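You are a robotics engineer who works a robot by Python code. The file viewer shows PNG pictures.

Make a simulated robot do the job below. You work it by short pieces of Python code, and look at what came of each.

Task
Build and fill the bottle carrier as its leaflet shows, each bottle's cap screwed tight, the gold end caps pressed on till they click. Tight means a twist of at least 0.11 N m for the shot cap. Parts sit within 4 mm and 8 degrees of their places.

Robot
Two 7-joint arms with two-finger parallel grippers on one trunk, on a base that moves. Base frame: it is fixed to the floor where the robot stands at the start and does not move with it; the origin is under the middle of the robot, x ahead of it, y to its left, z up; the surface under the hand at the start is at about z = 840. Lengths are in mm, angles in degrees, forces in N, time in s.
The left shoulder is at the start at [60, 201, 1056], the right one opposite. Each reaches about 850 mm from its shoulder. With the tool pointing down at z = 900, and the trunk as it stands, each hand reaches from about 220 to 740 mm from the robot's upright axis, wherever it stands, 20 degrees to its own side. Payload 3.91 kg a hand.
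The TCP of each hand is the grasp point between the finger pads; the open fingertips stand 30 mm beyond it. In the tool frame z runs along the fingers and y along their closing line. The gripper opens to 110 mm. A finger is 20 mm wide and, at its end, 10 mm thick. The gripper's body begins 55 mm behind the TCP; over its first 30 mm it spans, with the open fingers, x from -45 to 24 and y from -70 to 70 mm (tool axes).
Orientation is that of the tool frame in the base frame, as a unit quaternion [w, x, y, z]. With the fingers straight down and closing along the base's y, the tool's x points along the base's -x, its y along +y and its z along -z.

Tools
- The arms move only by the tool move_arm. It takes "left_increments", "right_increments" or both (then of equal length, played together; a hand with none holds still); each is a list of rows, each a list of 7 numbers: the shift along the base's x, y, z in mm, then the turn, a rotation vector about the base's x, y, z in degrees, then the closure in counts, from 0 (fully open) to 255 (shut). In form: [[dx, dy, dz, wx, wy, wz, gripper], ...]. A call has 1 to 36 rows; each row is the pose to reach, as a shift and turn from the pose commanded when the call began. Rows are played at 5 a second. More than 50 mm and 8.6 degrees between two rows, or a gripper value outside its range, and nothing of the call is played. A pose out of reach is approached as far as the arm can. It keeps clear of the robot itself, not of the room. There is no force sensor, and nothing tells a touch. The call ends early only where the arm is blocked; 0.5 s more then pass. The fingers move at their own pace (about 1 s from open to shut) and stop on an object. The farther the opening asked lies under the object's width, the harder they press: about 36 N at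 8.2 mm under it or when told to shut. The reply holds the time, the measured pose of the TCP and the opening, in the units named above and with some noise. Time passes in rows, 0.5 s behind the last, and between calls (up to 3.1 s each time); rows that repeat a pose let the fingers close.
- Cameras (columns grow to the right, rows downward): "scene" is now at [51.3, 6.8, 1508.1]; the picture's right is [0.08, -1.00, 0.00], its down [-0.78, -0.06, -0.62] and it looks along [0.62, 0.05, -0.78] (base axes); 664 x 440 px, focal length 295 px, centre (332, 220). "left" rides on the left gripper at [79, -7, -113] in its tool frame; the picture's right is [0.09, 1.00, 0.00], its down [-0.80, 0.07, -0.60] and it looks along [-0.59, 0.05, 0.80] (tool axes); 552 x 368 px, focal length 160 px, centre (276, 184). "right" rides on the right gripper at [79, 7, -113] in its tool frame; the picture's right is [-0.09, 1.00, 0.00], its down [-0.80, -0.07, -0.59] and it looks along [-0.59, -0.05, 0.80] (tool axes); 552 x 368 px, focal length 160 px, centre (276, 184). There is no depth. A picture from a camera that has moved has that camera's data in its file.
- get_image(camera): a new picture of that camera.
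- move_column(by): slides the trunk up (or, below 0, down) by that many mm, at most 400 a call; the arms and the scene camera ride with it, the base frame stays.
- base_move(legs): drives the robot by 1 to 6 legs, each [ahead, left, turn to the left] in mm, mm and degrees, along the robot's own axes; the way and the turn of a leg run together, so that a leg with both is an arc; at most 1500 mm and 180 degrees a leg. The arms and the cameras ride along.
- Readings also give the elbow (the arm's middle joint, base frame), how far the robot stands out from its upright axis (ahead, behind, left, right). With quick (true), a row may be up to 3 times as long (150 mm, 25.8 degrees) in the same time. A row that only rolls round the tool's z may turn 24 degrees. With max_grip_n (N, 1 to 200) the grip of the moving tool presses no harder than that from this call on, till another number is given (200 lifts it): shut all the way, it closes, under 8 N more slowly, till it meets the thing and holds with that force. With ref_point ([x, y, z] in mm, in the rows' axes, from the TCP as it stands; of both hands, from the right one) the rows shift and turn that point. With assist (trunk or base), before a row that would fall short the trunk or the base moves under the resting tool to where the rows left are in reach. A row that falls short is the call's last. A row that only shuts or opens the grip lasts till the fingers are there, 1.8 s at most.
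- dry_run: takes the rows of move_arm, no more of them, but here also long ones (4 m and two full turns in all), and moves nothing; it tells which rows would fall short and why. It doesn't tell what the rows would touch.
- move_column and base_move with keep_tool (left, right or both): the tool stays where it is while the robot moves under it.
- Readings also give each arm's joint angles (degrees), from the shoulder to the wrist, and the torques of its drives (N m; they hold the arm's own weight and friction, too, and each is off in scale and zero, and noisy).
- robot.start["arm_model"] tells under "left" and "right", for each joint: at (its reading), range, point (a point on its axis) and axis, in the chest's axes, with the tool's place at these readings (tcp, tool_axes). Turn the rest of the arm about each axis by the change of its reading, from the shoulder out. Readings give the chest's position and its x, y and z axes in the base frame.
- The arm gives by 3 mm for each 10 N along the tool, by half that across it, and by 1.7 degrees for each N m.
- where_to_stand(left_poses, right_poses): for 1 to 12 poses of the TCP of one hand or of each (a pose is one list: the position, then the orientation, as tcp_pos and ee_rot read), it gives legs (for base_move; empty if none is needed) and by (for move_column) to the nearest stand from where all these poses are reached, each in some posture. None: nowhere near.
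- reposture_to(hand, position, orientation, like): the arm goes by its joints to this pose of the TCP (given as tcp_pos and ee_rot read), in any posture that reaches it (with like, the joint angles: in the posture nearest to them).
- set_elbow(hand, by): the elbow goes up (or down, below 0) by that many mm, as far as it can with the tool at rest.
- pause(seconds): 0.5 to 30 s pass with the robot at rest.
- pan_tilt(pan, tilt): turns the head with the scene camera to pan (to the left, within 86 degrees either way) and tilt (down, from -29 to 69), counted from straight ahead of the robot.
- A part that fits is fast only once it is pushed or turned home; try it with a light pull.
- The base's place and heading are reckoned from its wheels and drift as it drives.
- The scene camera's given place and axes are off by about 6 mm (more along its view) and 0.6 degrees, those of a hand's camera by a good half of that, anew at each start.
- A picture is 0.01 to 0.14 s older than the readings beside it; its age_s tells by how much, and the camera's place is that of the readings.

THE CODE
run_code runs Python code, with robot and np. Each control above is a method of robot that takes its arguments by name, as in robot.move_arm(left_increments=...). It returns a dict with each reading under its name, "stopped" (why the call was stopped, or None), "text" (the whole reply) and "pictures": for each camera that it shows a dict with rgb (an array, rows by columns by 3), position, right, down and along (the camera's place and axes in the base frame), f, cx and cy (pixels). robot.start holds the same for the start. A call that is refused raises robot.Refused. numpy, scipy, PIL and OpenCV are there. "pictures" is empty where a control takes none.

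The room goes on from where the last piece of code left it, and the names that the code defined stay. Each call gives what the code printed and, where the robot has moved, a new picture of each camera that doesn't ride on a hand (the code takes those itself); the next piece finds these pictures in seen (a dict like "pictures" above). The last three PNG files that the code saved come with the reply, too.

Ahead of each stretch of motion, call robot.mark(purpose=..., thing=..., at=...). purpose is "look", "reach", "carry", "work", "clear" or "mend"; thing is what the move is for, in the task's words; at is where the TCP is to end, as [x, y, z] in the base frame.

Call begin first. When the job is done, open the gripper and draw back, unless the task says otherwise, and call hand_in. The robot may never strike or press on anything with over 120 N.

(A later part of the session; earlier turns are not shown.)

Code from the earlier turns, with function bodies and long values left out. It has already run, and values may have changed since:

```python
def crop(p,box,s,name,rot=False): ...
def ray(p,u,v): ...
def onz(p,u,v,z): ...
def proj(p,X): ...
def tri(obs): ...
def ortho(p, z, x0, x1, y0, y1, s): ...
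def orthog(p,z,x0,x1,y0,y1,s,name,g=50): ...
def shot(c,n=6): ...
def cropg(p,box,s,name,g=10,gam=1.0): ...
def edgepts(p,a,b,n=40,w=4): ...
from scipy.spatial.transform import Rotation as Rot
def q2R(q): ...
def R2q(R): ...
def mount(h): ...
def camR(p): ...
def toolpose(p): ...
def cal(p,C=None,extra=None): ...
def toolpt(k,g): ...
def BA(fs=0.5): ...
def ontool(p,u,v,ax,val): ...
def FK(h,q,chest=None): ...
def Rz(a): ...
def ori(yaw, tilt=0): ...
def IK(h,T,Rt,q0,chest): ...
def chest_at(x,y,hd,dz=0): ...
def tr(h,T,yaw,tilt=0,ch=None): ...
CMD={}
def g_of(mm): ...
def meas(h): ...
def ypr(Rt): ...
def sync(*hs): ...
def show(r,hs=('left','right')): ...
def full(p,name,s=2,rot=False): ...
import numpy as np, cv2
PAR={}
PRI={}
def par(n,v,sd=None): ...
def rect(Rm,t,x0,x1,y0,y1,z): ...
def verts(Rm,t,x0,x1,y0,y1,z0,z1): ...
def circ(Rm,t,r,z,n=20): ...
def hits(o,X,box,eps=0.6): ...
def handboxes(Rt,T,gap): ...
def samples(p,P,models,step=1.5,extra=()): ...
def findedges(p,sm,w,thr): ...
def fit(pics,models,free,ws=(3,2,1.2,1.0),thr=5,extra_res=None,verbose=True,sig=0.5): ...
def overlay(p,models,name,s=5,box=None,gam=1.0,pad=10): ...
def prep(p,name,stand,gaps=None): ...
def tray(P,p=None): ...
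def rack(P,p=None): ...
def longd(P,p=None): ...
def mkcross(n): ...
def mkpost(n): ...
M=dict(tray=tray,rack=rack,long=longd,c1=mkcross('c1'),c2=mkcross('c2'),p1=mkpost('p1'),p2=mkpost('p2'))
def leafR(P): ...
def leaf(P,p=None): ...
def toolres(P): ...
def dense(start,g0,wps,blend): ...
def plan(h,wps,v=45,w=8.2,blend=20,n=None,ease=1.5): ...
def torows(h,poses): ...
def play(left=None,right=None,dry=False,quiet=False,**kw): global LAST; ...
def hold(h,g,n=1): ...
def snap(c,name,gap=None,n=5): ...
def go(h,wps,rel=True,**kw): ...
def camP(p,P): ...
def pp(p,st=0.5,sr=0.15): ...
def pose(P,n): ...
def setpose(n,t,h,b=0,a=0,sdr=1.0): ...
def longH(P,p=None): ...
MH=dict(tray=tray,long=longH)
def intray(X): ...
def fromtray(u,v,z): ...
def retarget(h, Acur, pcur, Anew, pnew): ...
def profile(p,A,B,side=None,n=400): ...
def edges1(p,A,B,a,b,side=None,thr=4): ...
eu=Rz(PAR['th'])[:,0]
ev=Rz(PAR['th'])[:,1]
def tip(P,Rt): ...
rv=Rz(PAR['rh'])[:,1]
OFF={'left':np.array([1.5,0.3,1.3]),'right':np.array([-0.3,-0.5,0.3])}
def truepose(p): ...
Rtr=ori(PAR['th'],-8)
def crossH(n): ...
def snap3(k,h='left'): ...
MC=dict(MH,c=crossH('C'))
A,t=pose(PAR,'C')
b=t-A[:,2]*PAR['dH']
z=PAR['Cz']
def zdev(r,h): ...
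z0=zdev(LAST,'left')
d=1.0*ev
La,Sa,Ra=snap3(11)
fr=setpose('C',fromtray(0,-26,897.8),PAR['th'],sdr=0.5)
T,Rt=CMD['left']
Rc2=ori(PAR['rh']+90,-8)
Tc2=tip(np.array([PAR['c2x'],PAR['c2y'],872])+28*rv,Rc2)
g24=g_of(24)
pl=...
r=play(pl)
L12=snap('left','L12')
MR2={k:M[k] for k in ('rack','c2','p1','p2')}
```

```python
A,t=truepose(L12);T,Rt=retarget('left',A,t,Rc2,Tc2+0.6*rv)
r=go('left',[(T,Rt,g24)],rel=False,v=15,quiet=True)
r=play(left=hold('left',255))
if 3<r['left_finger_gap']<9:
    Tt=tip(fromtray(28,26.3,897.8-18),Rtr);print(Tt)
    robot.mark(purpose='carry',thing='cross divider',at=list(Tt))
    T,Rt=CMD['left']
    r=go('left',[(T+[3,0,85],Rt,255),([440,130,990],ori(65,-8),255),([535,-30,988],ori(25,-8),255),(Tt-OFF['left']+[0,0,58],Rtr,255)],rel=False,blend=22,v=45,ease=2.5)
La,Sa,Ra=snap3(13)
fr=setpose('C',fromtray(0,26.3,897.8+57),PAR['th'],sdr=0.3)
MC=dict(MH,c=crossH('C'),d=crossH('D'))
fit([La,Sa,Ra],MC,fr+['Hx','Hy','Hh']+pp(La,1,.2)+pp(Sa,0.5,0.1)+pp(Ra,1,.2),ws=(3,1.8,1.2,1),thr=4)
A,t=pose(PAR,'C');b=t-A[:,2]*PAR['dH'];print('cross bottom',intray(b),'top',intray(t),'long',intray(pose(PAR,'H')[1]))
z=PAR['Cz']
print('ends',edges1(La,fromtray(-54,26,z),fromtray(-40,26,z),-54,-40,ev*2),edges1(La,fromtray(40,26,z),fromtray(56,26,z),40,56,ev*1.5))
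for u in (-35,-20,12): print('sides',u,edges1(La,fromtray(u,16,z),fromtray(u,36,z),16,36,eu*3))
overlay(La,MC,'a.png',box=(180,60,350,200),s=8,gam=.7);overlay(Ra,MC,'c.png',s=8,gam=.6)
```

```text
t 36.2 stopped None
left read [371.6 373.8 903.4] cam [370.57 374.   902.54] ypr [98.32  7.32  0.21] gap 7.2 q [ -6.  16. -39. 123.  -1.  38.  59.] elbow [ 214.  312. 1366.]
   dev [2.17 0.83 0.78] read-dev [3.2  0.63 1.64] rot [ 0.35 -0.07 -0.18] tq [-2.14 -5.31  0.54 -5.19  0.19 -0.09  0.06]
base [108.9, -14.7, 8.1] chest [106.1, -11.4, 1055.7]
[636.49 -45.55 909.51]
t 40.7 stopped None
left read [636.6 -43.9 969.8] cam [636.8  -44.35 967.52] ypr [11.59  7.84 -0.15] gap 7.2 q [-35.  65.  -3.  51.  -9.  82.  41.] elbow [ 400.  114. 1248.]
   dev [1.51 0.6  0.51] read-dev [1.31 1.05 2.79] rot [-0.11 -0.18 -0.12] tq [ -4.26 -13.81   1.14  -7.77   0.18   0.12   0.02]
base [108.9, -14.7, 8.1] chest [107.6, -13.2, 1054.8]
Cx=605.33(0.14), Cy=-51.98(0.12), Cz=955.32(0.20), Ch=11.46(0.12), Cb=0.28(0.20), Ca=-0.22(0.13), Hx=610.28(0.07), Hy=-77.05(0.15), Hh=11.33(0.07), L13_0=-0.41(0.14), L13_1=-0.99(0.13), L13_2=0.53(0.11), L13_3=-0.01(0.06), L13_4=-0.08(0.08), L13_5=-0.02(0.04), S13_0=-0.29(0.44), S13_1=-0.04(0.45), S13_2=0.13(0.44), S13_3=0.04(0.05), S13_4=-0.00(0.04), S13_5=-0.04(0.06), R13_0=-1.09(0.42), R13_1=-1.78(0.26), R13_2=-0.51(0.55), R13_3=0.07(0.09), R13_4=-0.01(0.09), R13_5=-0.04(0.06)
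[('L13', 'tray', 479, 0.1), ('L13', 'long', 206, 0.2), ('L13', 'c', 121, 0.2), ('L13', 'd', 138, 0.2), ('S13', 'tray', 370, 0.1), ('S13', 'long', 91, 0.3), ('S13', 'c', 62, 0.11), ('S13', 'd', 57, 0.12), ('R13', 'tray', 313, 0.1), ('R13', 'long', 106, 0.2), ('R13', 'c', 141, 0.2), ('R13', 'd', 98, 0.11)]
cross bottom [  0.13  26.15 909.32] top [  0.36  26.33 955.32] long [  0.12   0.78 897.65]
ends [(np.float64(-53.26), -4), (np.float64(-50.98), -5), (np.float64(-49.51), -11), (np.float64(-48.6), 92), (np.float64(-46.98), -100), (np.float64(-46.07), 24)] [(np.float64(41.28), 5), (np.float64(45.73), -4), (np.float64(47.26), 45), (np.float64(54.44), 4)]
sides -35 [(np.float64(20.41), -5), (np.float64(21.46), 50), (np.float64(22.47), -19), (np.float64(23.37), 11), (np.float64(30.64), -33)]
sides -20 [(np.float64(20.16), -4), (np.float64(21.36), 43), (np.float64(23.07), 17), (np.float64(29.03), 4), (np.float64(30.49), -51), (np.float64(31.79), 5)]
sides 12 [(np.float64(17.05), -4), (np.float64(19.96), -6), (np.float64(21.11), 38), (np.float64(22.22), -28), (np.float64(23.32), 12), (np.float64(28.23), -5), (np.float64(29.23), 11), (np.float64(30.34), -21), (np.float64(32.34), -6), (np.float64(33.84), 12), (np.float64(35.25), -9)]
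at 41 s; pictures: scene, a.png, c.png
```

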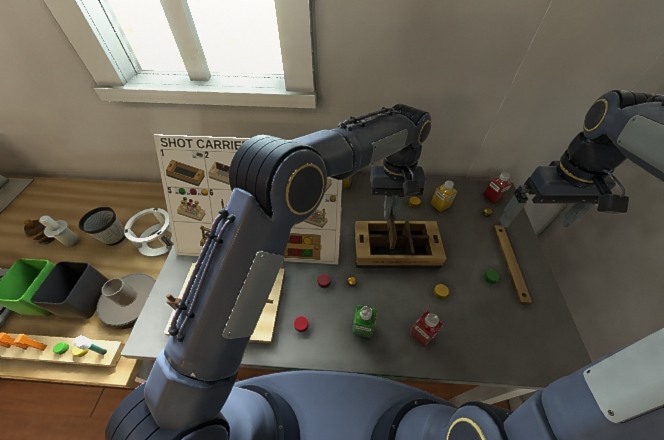

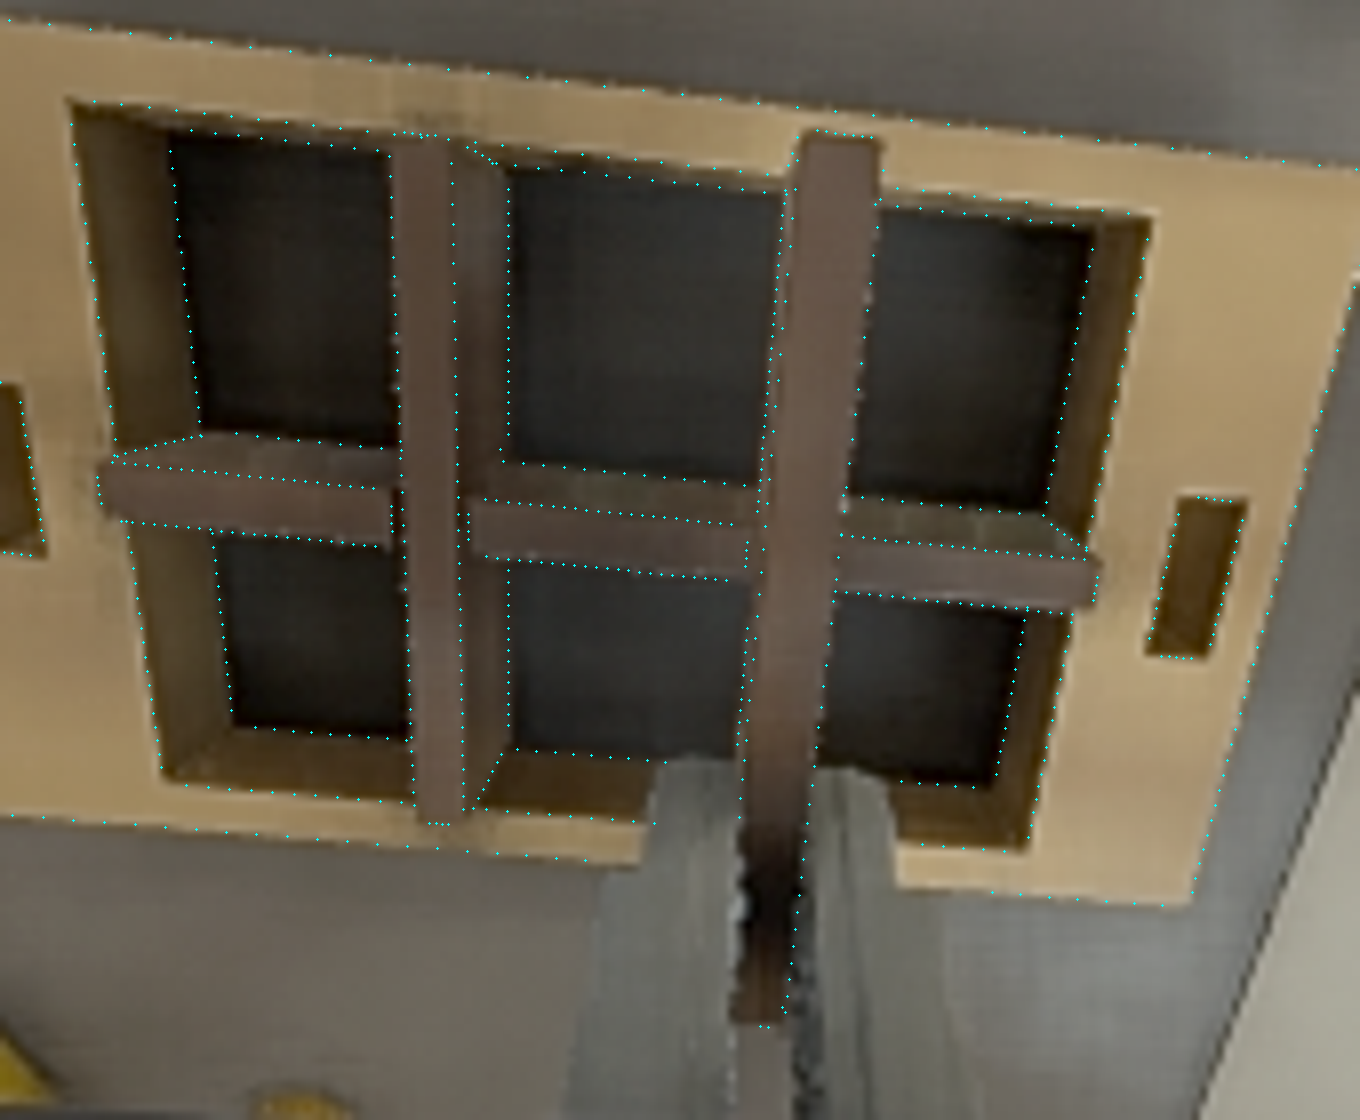

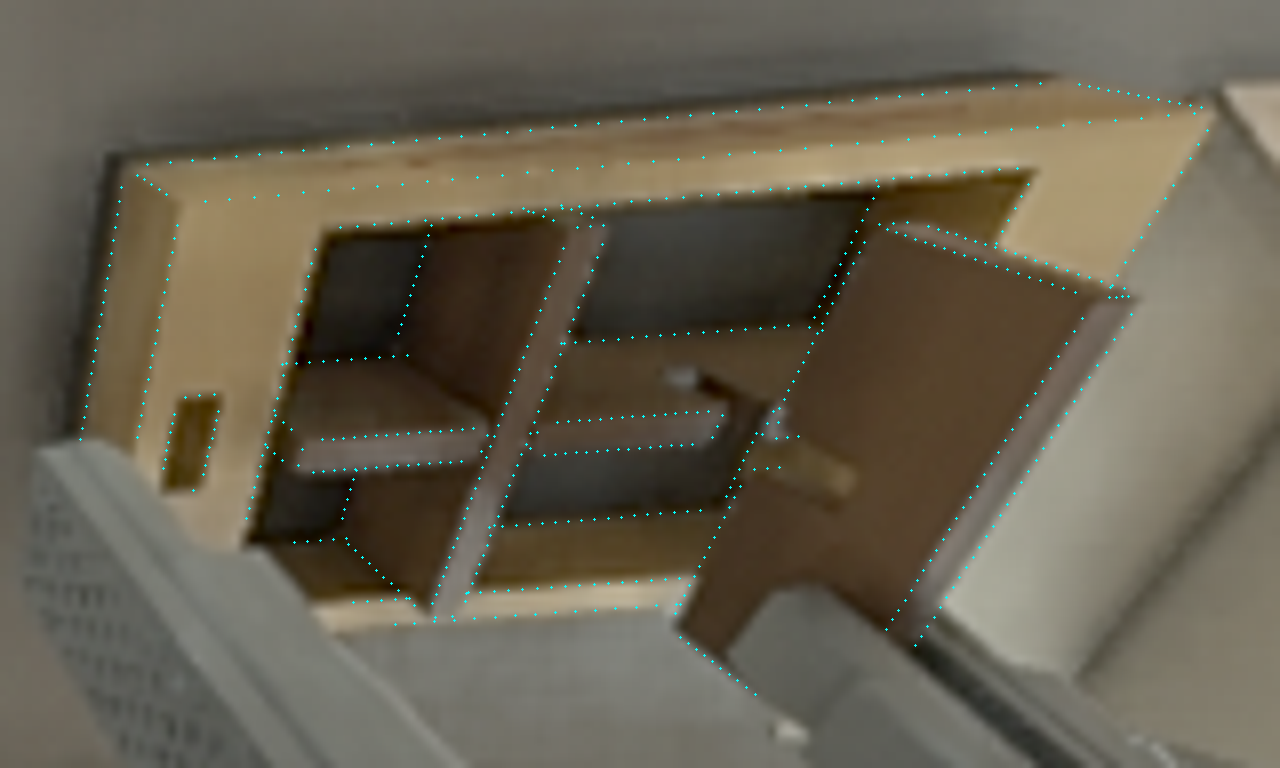

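```python
def zd(r,h): return 0.5*(r[h+'_tcp_pos'][2]-1.0*(h=='left')+meas(h)[0][2])-CMD[h][0][2]
z0=zd(LAST,'left');T,Rt=CMD['left'];d=-0.3*ev
r=go('left',[(T+d+[0,0,-30],Rt,255)],rel=False,v=12)
print('contact',zd(r,'left')-z0)
if zd(r,'left')-z0<2:
    r=go('left',[(T+d+[0,0,-58.5],Rt,255)],rel=False,v=8)
    print('contact',zd(r,'left')-z0)
La,Sa,Ra=snap3(14)
fr=setpose('C',fromtray(0,26.3,897.8),PAR['th'],sdr=0.5)
fit([La,Sa,Ra],MC,fr+pp(La,1,.2)+pp(Sa,0.5,0.1)+pp(Ra,1,.2),ws=(2.5,1.2,1),thr=4);print(intray(pose(PAR,'C')[1]))
overlay(La,MC,'a.png',box=(160,40,370,220),s=6,gam=.7);overlay(Ra,MC,'c.png',s=8,gam=.6)
```

```text
t 41.9 stopped None
left read [636.7 -44.1 938. ] cam [636.9  -44.08 937.89] ypr [11.62  8.06 -0.08] gap 7.2 q [-34.  67.  -3.  53.  -9.  78.  41.] elbow [ 407.  110. 1239.]
   dev [1.56 1.16 0.88] read-dev [1.35 1.14 0.99] rot [-0.09  0.04 -0.09] tq [ -4.06 -14.35   1.06  -7.88   0.14  -0.1   -0.02]
base [108.9, -14.7, 8.1] chest [107.6, -13.2, 1054.8]
contact -0.7163117194801316
t 43.6 stopped None
left read [640.6 -44.  925.8] cam [639.12 -43.81 924.99] ypr [11.66  7.54 -0.7 ] gap 7.0 q [-34.  68.  -3.  53.  -9.  76.  40.] elbow [ 410.  114. 1236.]
   dev [ 3.77  1.43 16.49] read-dev [ 5.25  1.24 17.29] rot [-0.59 -0.59  0.03] tq [-1.46 -2.4   0.09  3.11  0.04 -0.52  0.01]
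base [108.9, -14.6, 8.1] chest [105.1, -12.1, 1056.0]
contact 15.23776624437437
Cx=604.79(0.19), Cy=-53.60(0.13), Cz=894.38(0.53), Ch=11.97(0.19), Cb=0.02(0.46), Ca=0.12(0.17), L14_0=-0.50(0.08), L14_1=-1.65(0.07), L14_2=-0.19(0.09), L14_3=-0.03(0.06), L14_4=-0.62(0.08), L14_5=0.10(0.03), S14_0=-0.18(0.44), S14_1=0.02(0.46), S14_2=0.06(0.45), S14_3=0.06(0.05), S14_4=-0.01(0.04), S14_5=-0.08(0.06), R14_0=-1.41(0.47), R14_1=-2.01(0.22), R14_2=-1.58(0.58), R14_3=0.22(0.08), R14_4=-0.10(0.11), R14_5=-0.03(0.06)
[('L14', 'tray', 498, 0.2), ('L14', 'long', 225, 0.57), ('L14', 'c', 91, 0.21), ('L14', 'd', 157, 0.19), ('S14', 'tray', 348, 0.1), ('S14', 'long', 96, 0.2), ('S14', 'c', 28, 0.43), ('S14', 'd', 58, 0.08), ('R14', 'tray', 355, 0.1), ('R14', 'long', 116, 0.41), ('R14', 'c', 41, 0.29), ('R14', 'd', 94, 0.19)]
[ -0.5   24.85 894.38]
at 44 s; pictures: scene, a.png, c.png
```

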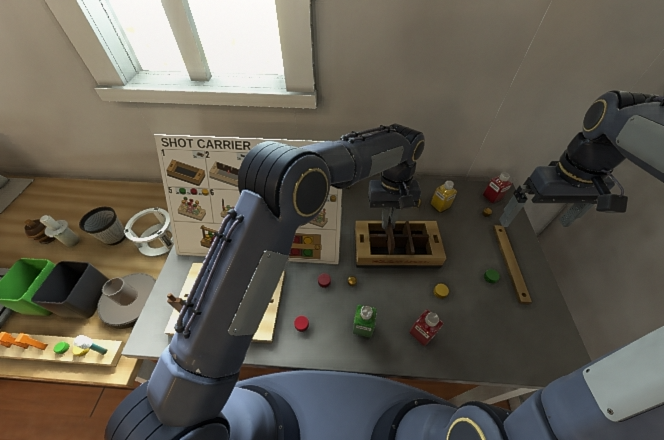

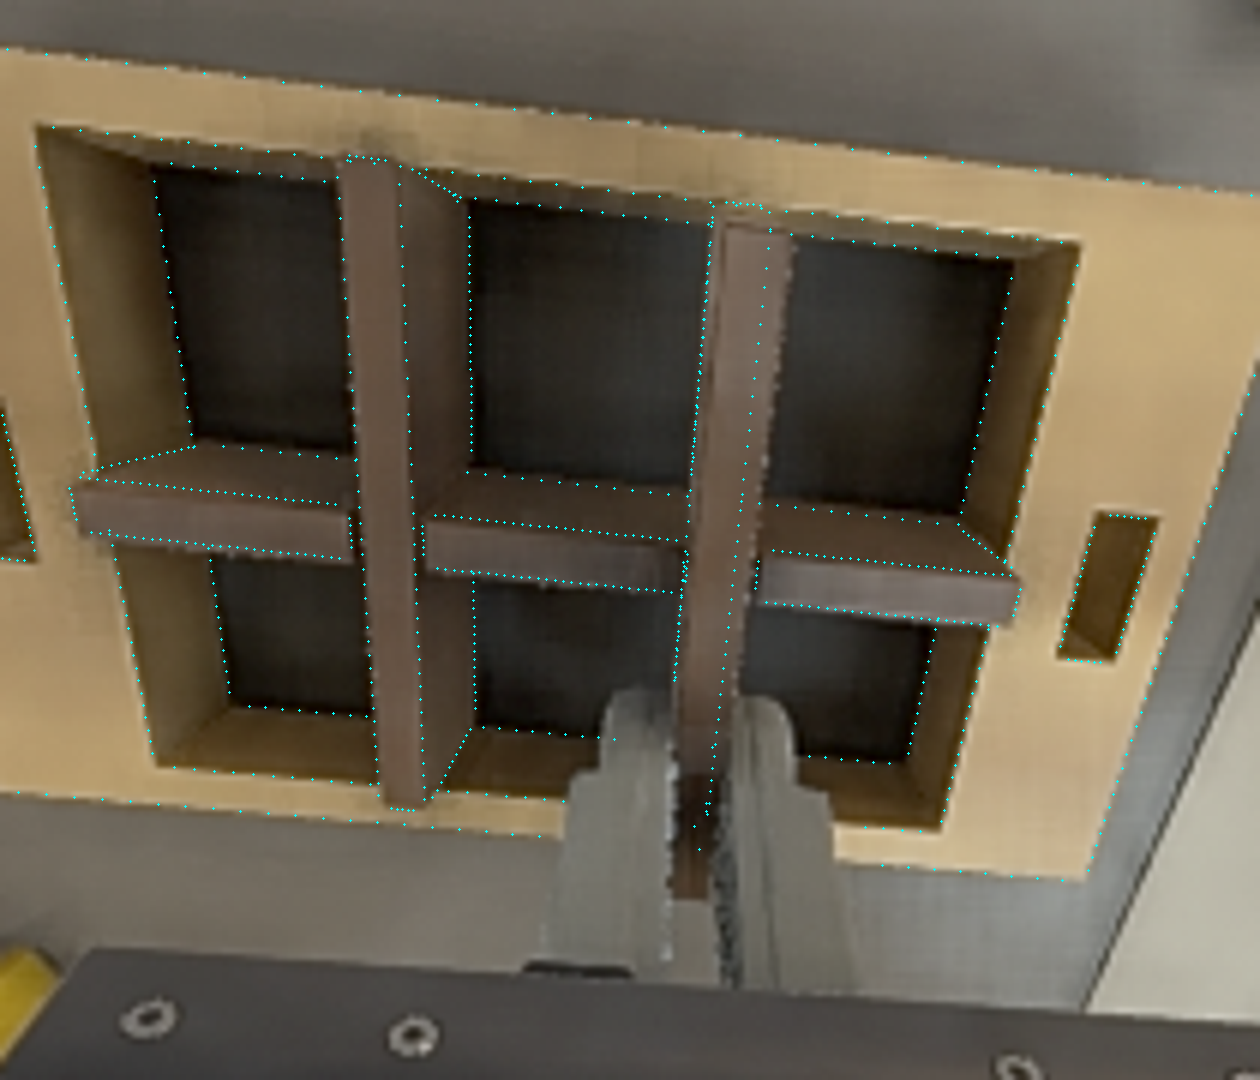

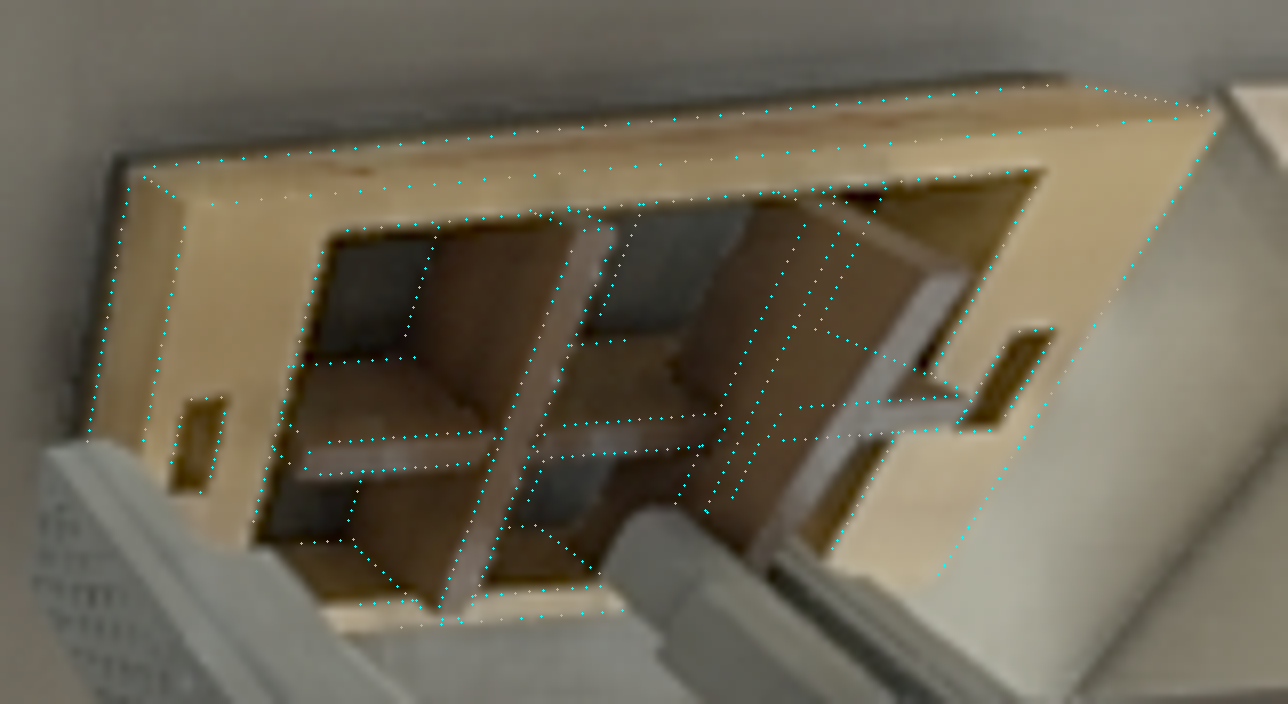

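```python
L14,S14,R14=La,Sa,Ra
robot.mark(purpose='mend',thing='cross divider',at=list(T+d+[0,0,-41]))
r=go('left',[(T+d+[0,0,-42],Rt,255)],rel=False,v=10)
La,Sa,Ra=snap3(15)
MB=dict(MH,d=crossH('D'))
fit([La,Sa,Ra],{'tray':tray},pp(La,1,.2)+pp(Sa,0.5,0.1)+pp(Ra,1,.2),ws=(2.5,1.2,1),thr=4)
cropg(La,(230,60,340,200),9,'a.png',gam=.7);cropg(Ra,(400,90,480,160),14,'c.png',gam=.6);cropg(Sa,(370,205,430,265),18,'b.png',gam=.55)
```

```text
t 44.7 stopped None
left read [638.6 -44.3 926.7] cam [639.87 -45.67 926.75] ypr [11.67  7.26 -0.34] gap 7.1 q [-34.  67.  -3.  54.  -9.  75.  41.] elbow [ 408.  112. 1236.]
   dev [ 4.53 -0.43  1.74] read-dev [3.25 0.94 1.69] rot [-0.18 -0.8  -0.01] tq [ -4.94 -13.98   1.48  -5.43   0.51   1.28   0.02]
base [108.9, -14.7, 8.1] chest [107.7, -12.8, 1055.7]
L15_0=-1.35(0.10), L15_1=-0.29(0.15), L15_2=-0.84(0.11), L15_3=0.15(0.09), L15_4=-0.06(0.09), L15_5=0.09(0.03), S15_0=-0.22(0.44), S15_1=-0.04(0.46), S15_2=0.05(0.45), S15_3=0.01(0.05), S15_4=0.00(0.04), S15_5=-0.02(0.06), R15_0=-0.96(0.51), R15_1=-2.01(0.24), R15_2=-0.85(0.68), R15_3=0.13(0.09), R15_4=-0.05(0.12), R15_5=0.01(0.07)
[('L15', 'tray', 509, 0.2), ('S15', 'tray', 355, 0.13), ('R15', 'tray', 358, 0.11)]
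at 45 s; pictures: scene, a.png, c.png, b.png
```

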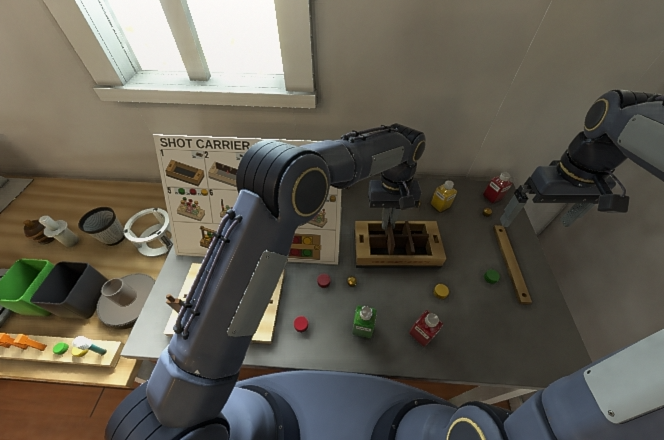

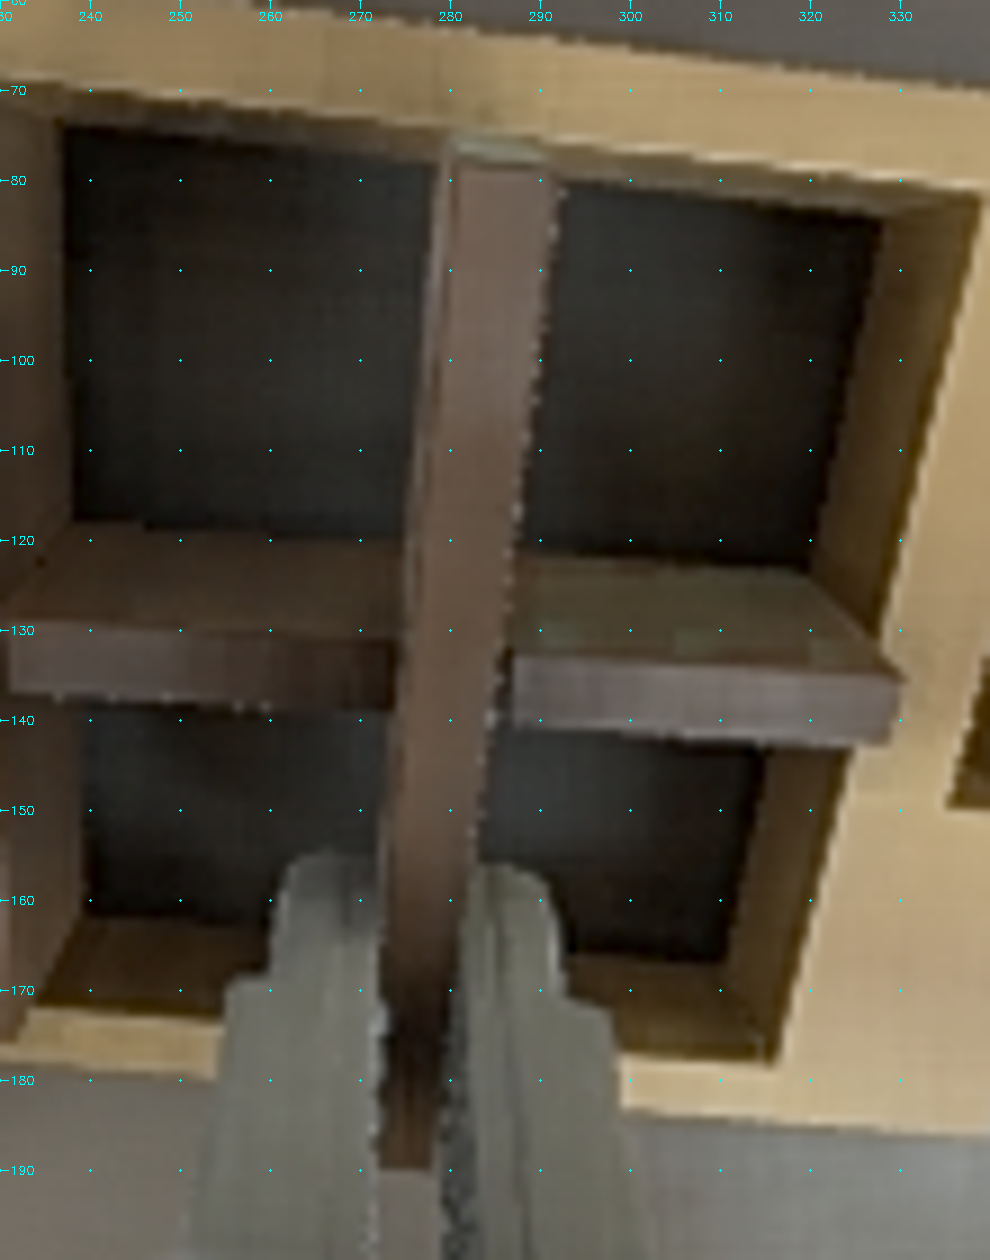

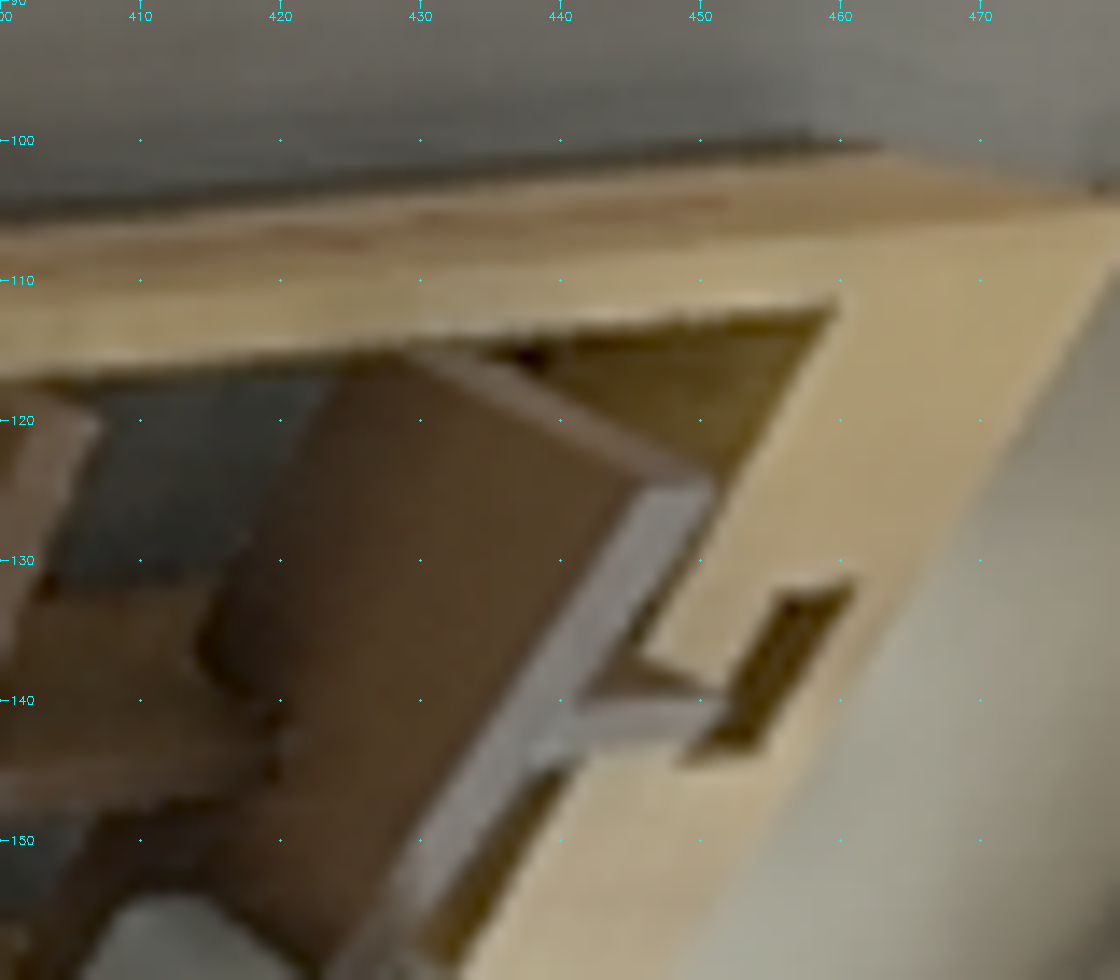

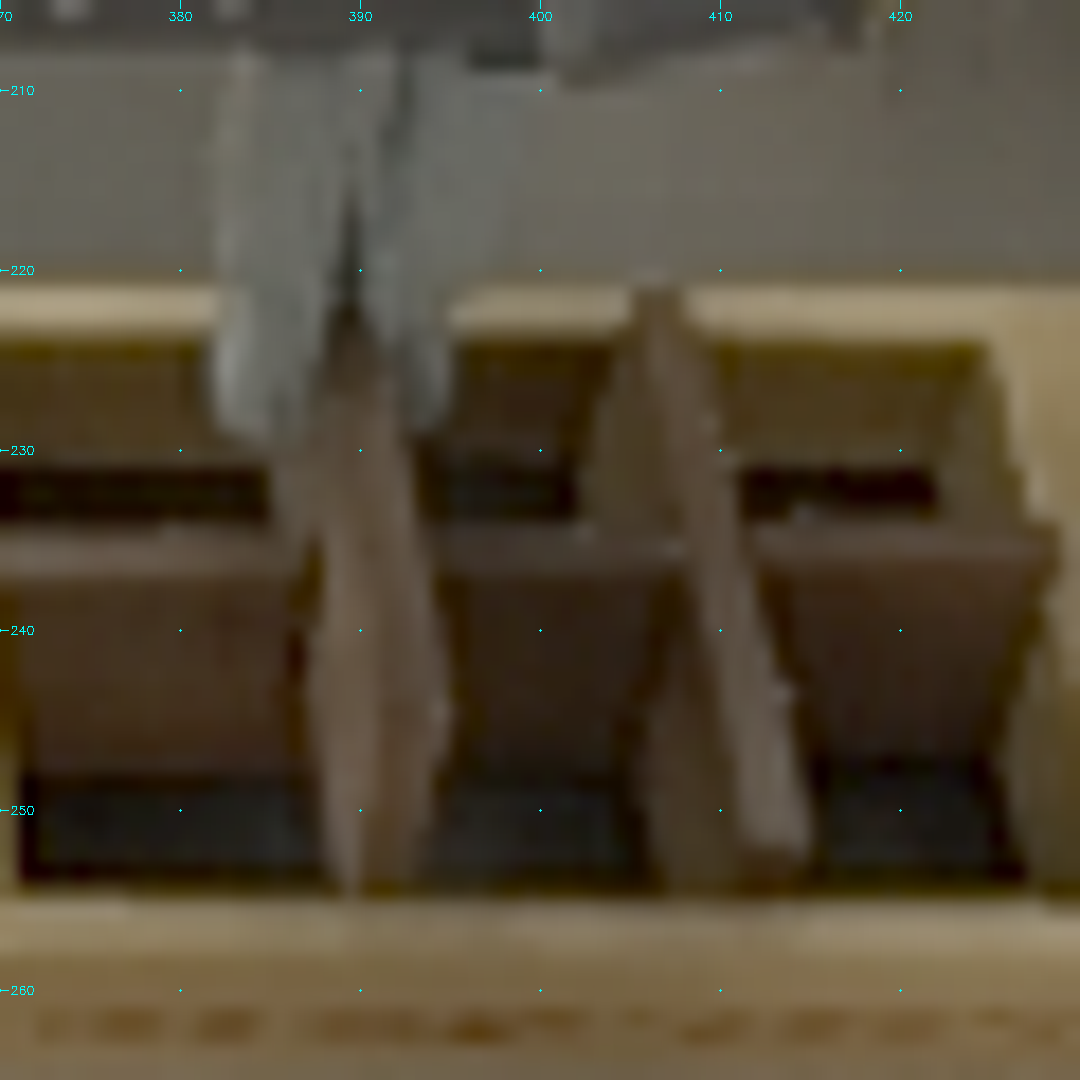

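```python
qa,qs,qr=camP(La,PAR),camP(Sa,PAR),camP(Ra,PAR)
X,e=tri([(qa,286.3,78.6),(qr,448.2,124.6),(qs,392.7,244)]);print(intray(X),e)
fr=setpose('C',fromtray(7,26,914),PAR['th'],b=8,sdr=5);PRI['Ca']=(0,.5)
fit([La,Sa,Ra],MC,fr+['Hx','Hy','Hh'],ws=(3,2.5,1.8,1.2,1),thr=4)
A,t=pose(PAR,'C');print('top',intray(t),'long',intray(pose(PAR,'H')[1]))
for nm,c in dict(near_bot=(-47,0,-46),near_top=(-47,0,0),far_bot=(47,0,-46),far_top=(47,0,0),slot_near_bot=(-5.3,0,-46),slot_far_bot=(5.3,0,-46),slot_near_top=(-5.3,0,-23),slot_far_top=(5.3,0,-23)).items(): print(nm,intray(A@c+t))
print('slot',edges1(La,fromtray(0,15,897.8),fromtray(0,36,897.8),15,36,eu*2))
overlay(La,MC,'a.png',box=(160,40,370,220),s=6,gam=.7);overlay(Ra,MC,'c.png',s=8,gam=.6)
print(truepose(La)[1],ypr(truepose(La)[0]))
```

```text
[-42.44  25.96 924.75] [[1.0, 0.8], [0.1, 0.0], [0.3, 0.1]]
Cx=608.93(0.08), Cy=-52.27(0.08), Cz=920.80(0.15), Ch=11.81(0.13), Cb=7.24(0.20), Ca=-0.46(0.13), Hx=611.97(0.05), Hy=-77.14(0.11), Hh=13.37(0.06)
[('L15', 'tray', 495, 0.2), ('L15', 'long', 221, 0.31), ('L15', 'c', 124, 0.19), ('L15', 'd', 140, 0.4), ('S15', 'tray', 348, 0.1), ('S15', 'long', 96, 0.2), ('S15', 'c', 55, 0.11), ('S15', 'd', 57, 0.3), ('R15', 'tray', 349, 0.1), ('R15', 'long', 101, 0.3), ('R15', 'c', 110, 0.13), ('R15', 'd', 97, 0.5)]
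top [  3.83  25.32 920.8 ] long [  1.75   0.35 897.65]
near_bot [-48.59  24.87 881.09]
near_top [-42.8   25.25 926.72]
far_bot [ 44.66  25.01 869.24]
far_top [ 50.45  25.39 914.88]
slot_near_bot [ -7.22  24.93 875.83]
slot_far_bot [  3.29  24.95 874.5 ]
slot_near_top [ -4.33  25.12 898.65]
slot_far_top [  6.19  25.14 897.31]
slot [(np.float64(17.05), -6), (np.float64(19.53), -11), (np.float64(20.89), 43), (np.float64(22.37), 18), (np.float64(29.89), 7), (np.float64(31.53), -47), (np.float64(33.05), 67), (np.float64(34.47), -12)]
[638.52 -45.96 925.91] [11.77  7.17 -0.2 ]
at 45 s; pictures: a.png, c.png
```

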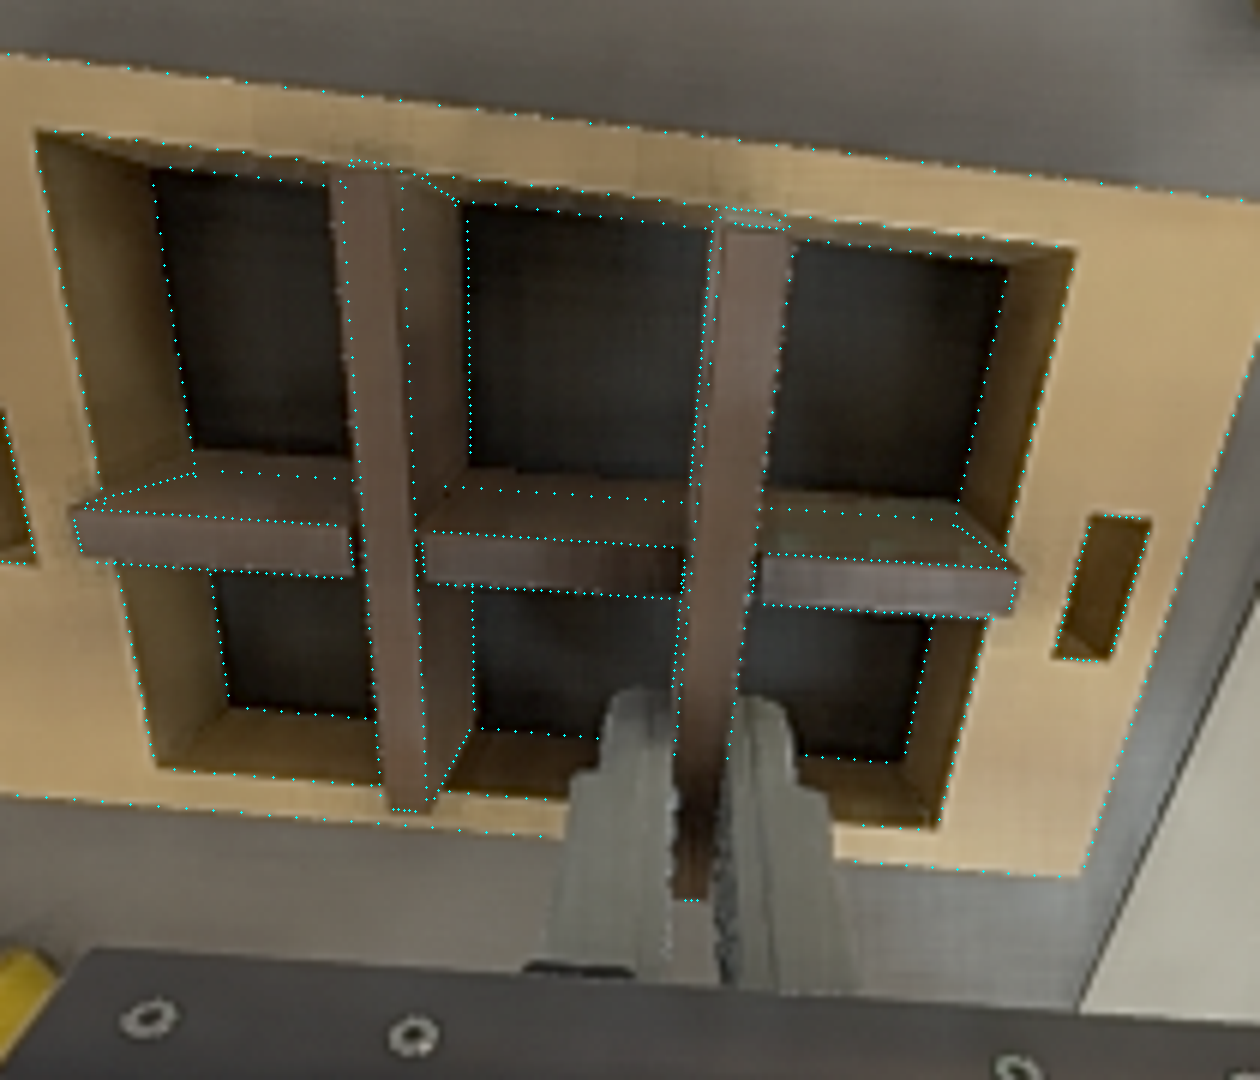

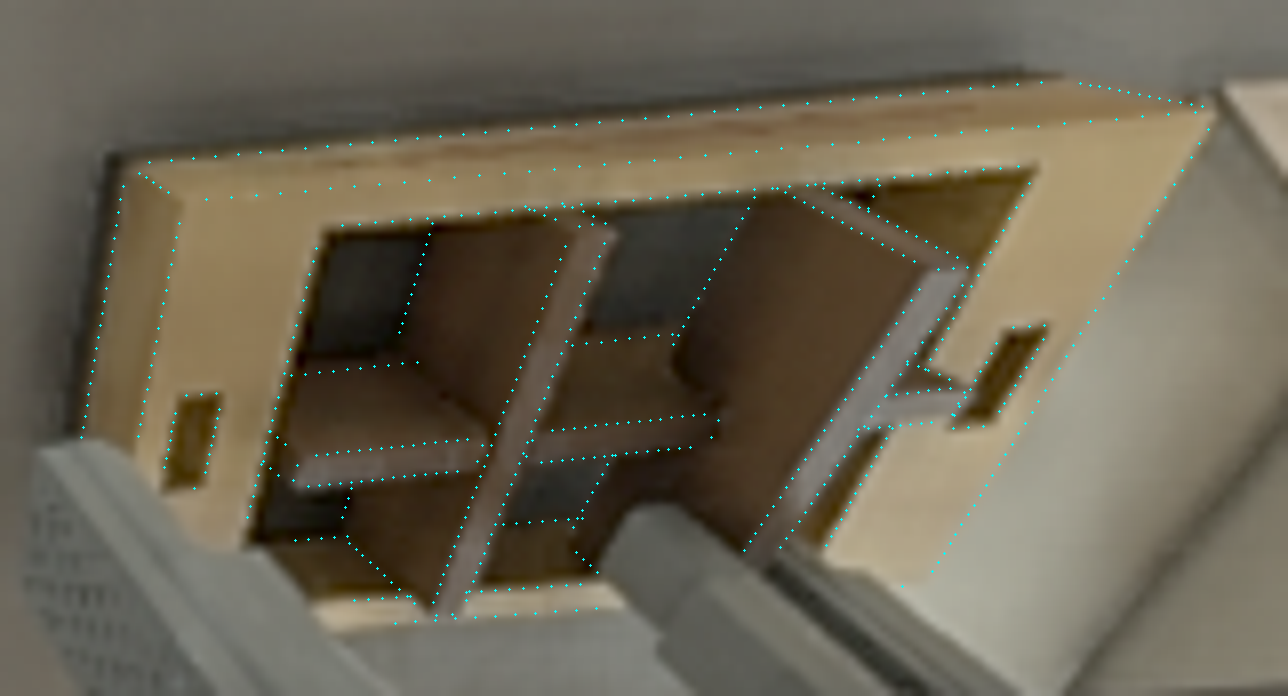

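```python
A,t=pose(PAR,'C');At,tt=truepose(La)
Anew=Rz(PAR['th']);tnew=fromtray(0,26.8,923.5)
D=Anew@A.T;Tn=tnew+D@(tt-t);Rn=D@At;print(Tn,ypr(Rn))
# command = wanted true pose minus the arm's usual free-air offset
Tc=Tn-np.array([1.2,-0.1,0.6]);Rcm=Rot.from_rotvec([0.05,0.2,0.1],degrees=True).as_matrix()@Rn
print('cmd change',Tc-CMD['left'][0])
r=go('left',[(Tc,Rcm,255)],rel=False,v=3,w=2.5)
def checkC(k,z,v=26.8):
    global La,Sa,Ra
    La,Sa,Ra=snap3(k)
    fit([La,Sa,Ra],{'tray':tray},pp(La,1,.2)+pp(Sa,0.5,0.1)+pp(Ra,1,.2),ws=(2.5,1.2,1),thr=4,verbose=False)
    fr=setpose('C',fromtray(0,v,z),PAR['th'],sdr=3);PRI['Ca']=(0,.5)
    setpose('H',fromtray(0,0.4,897.7),PAR['th']);PRI['Hb']=(0,3);PRI['Ha']=(0,.1)
    fit([La,Sa,Ra],MC,fr+['Hx','Hy','Hh','Hb','Dx','Dy','Dh','Dz'],ws=(3,2,1.2,1),thr=4)
    A,t=pose(PAR,'C');print('top',intray(t),'web',intray(t-23*A[:,2]),'long',intray(pose(PAR,'H')[1]),'D',intray(pose(PAR,'D')[1]))
    u=intray(pose(PAR,'H')[1])[0]
    print('slot',edges1(La,fromtray(u,15,897.8),fromtray(u,38,897.8),15,38,eu*2))
    overlay(La,MC,'a.png',box=(160,40,370,220),s=6,gam=.7);overlay(Ra,MC,'c.png',s=8,gam=.6)
checkC(16,923.5)
```

```text
[633.63 -45.58 932.39] [11.69 -0.07  0.27]
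cmd change [-2.92 -0.24  6.78]
t 46.0 stopped None
left read [633.8 -42.6 935. ] cam [634.23 -44.85 933.81] ypr [11.59  0.07  0.05] gap 7.1 q [-38.  63.  -6.  62. -12.  67.  44.] elbow [ 389.  110. 1262.]
   dev [1.8  0.63 2.02] read-dev [1.37 2.88 3.21] rot [-0.3  -0.11 -0.2 ] tq [ -4.13 -13.64   0.45  -7.7   -0.07  -0.01   0.04]
base [108.8, -14.6, 8.1] chest [106.0, -13.3, 1054.2]
Cx=604.66(0.09), Cy=-50.98(0.08), Cz=924.43(0.18), Ch=11.76(0.14), Cb=-0.20(0.20), Ca=-0.20(0.13), Hx=609.22(0.05), Hy=-77.38(0.11), Hh=12.89(0.05), Hb=0.26(0.16), Dx=614.23(0.08), Dy=-102.91(0.05), Dh=12.57(0.10), Dz=897.52(0.13)
[('L16', 'tray', 524, 0.2), ('L16', 'long', 244, 0.2), ('L16', 'c', 121, 0.2), ('L16', 'd', 164, 0.19), ('S16', 'tray', 337, 0.1), ('S16', 'long', 101, 0.29), ('S16', 'c', 49, 0.13), ('S16', 'd', 40, 0.1), ('R16', 'tray', 352, 0.1), ('R16', 'long', 107, 0.2), ('R16', 'c', 117, 0.22), ('R16', 'd', 95, 0.1)]
top [ -0.09  27.45 924.43] web [ -0.01  27.37 901.43] long [ -0.99   0.68 897.7 ] D [ -1.27 -25.35 897.52]
slot [(np.float64(17.31), -5), (np.float64(19.04), -4), (np.float64(22.44), 16), (np.float64(24.63), 23), (np.float64(26.07), -6), (np.float64(33.16), 11), (np.float64(34.37), -9), (np.float64(37.54), 6)]
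at 46 s; pictures: scene, a.png, c.png
```

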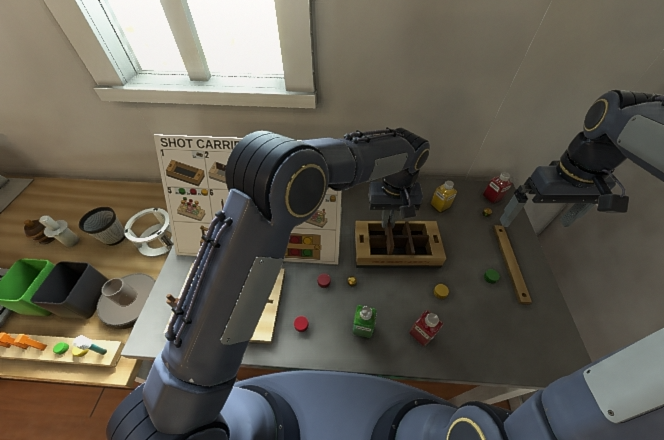

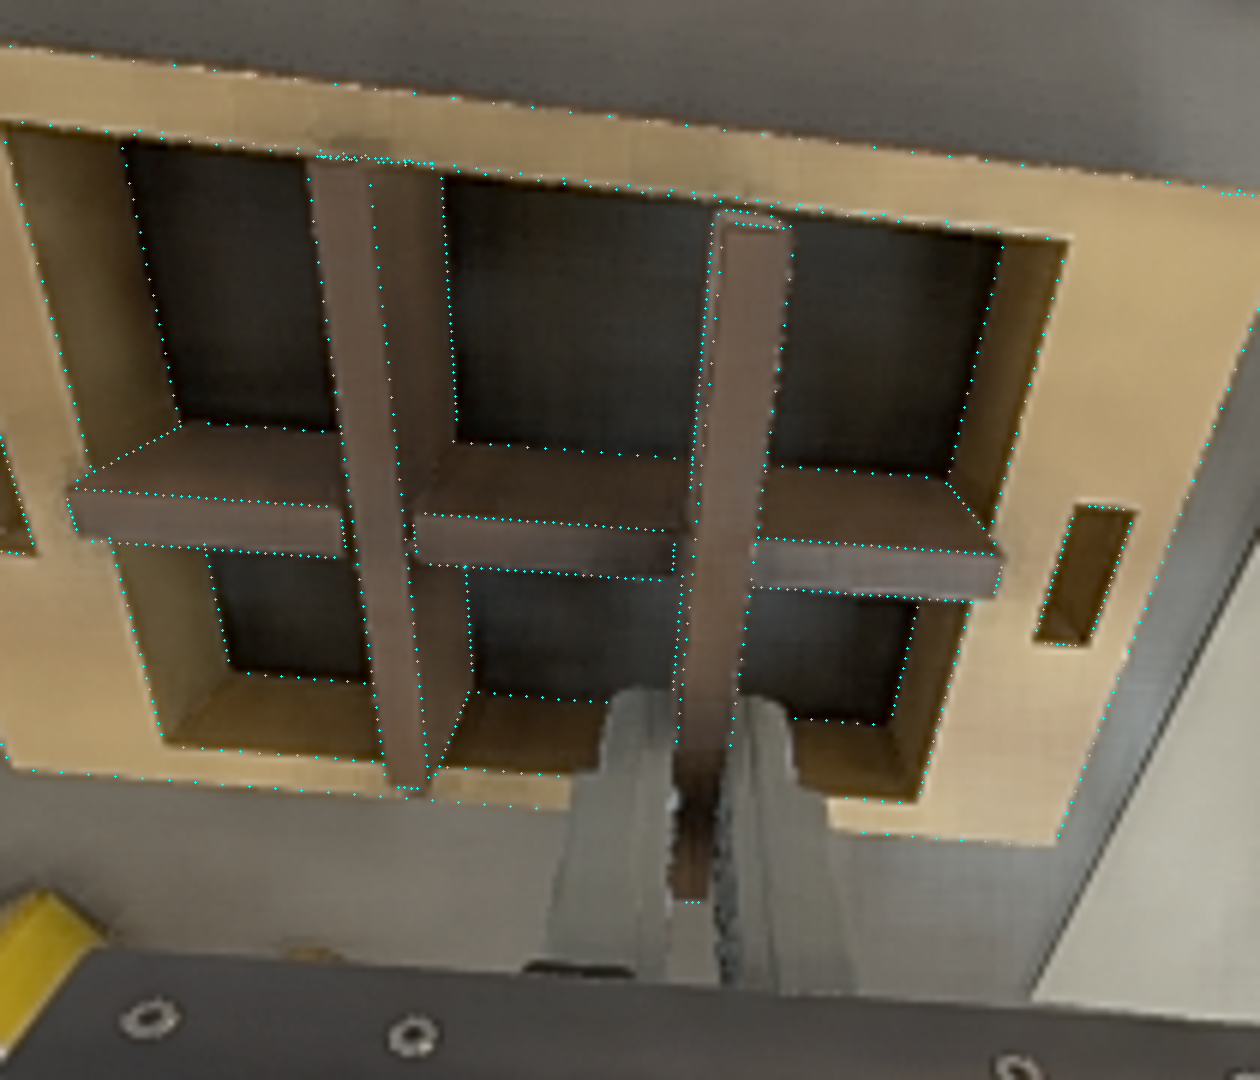

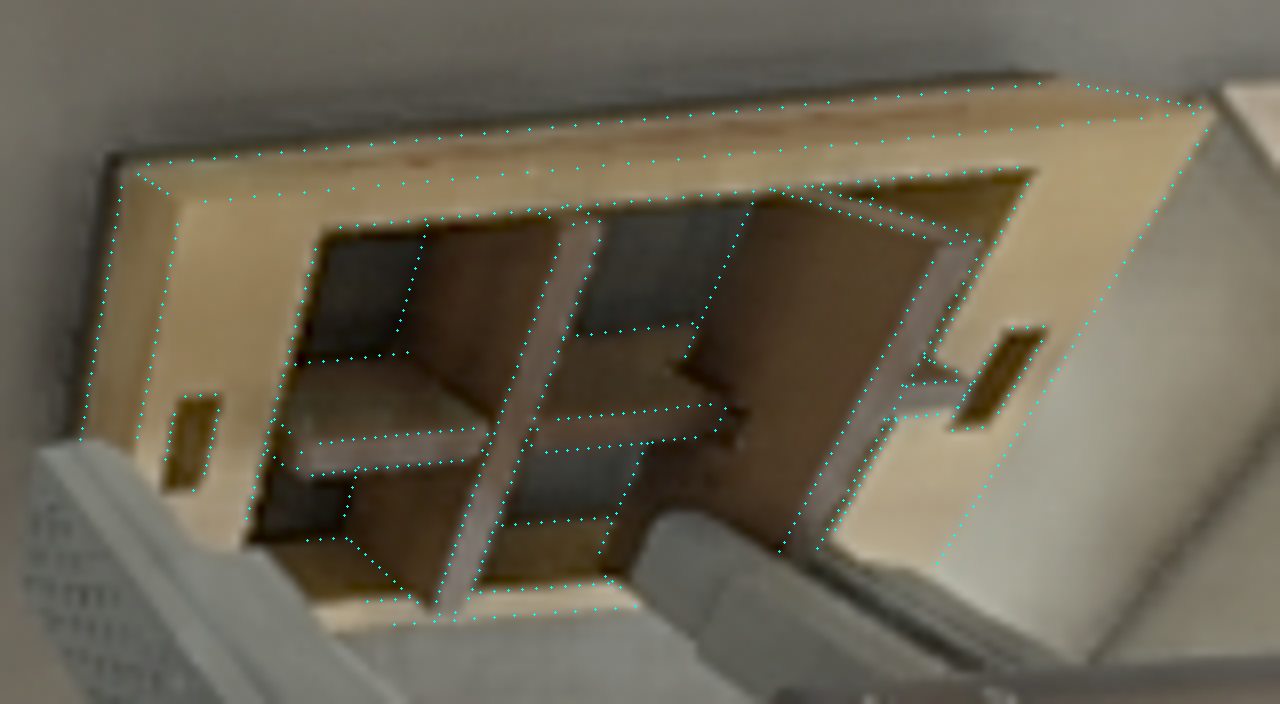

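```python
robot.mark(purpose='carry',thing='cross divider',at=list(CMD['left'][0]+[0,0,-27]))
z0=zd(LAST,'left');T,Rt=CMD['left'];d=-0.5*ev
r=go('left',[(T+d+[0,0,-9],Rt,255)],rel=False,v=5)
print('contact',zd(r,'left')-z0)
checkC(17,915.5)
if abs(PAR['Cb'])<1 and PAR['Cz']<917.5:
    r=go('left',[(T+d+[0,0,-9-(PAR['Cz']-897.7)-1],Rt,255)],rel=False,v=7)
    print('contact',zd(r,'left')-z0)
    checkC(18,897.7)
```

```text
t 47.1 stopped None
left read [634.1 -44.  929.2] cam [634.87 -44.84 928.97] ypr [11.47  0.42  0.36] gap 7.1 q [-37.  64.  -6.  61. -12.  67.  44.] elbow [ 389.  109. 1261.]
   dev [2.34 1.13 6.18] read-dev [1.57 1.97 6.41] rot [-0.06  0.3  -0.32] tq [ -3.47 -10.02   0.56  -5.97   0.    -0.84   0.08]
base [108.9, -14.6, 8.1] chest [105.5, -13.0, 1054.3]
contact 3.677138822104098
Cx=604.65(0.14), Cy=-51.66(0.08), Cz=920.59(0.17), Ch=11.16(0.13), Cb=-0.30(0.24), Ca=0.12(0.13), Hx=608.66(0.05), Hy=-77.64(0.10), Hh=12.99(0.05), Hb=-0.61(0.15), Dx=614.40(0.07), Dy=-102.90(0.05), Dh=12.55(0.09), Dz=897.63(0.13)
[('L17', 'tray', 517, 0.2), ('L17', 'long', 254, 0.2), ('L17', 'c', 119, 0.2), ('L17', 'd', 171, 0.19), ('S17', 'tray', 334, 0.1), ('S17', 'long', 102, 0.3), ('S17', 'c', 49, 0.18), ('S17', 'd', 39, 0.1), ('R17', 'tray', 348, 0.1), ('R17', 'long', 111, 0.2), ('R17', 'c', 111, 0.16), ('R17', 'd', 90, 0.1)]
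top [ -0.24  26.79 920.59] web [ -0.12  26.83 897.59] long [ -1.6    0.53 897.7 ] D [ -1.11 -25.37 897.63]
slot [(np.float64(18.57), -7), (np.float64(21.11), -12), (np.float64(22.38), 27), (np.float64(23.93), 32), (np.float64(25.38), -5), (np.float64(31.66), -4), (np.float64(33.33), 12)]
at 47 s; pictures: scene, a.png, c.png
```

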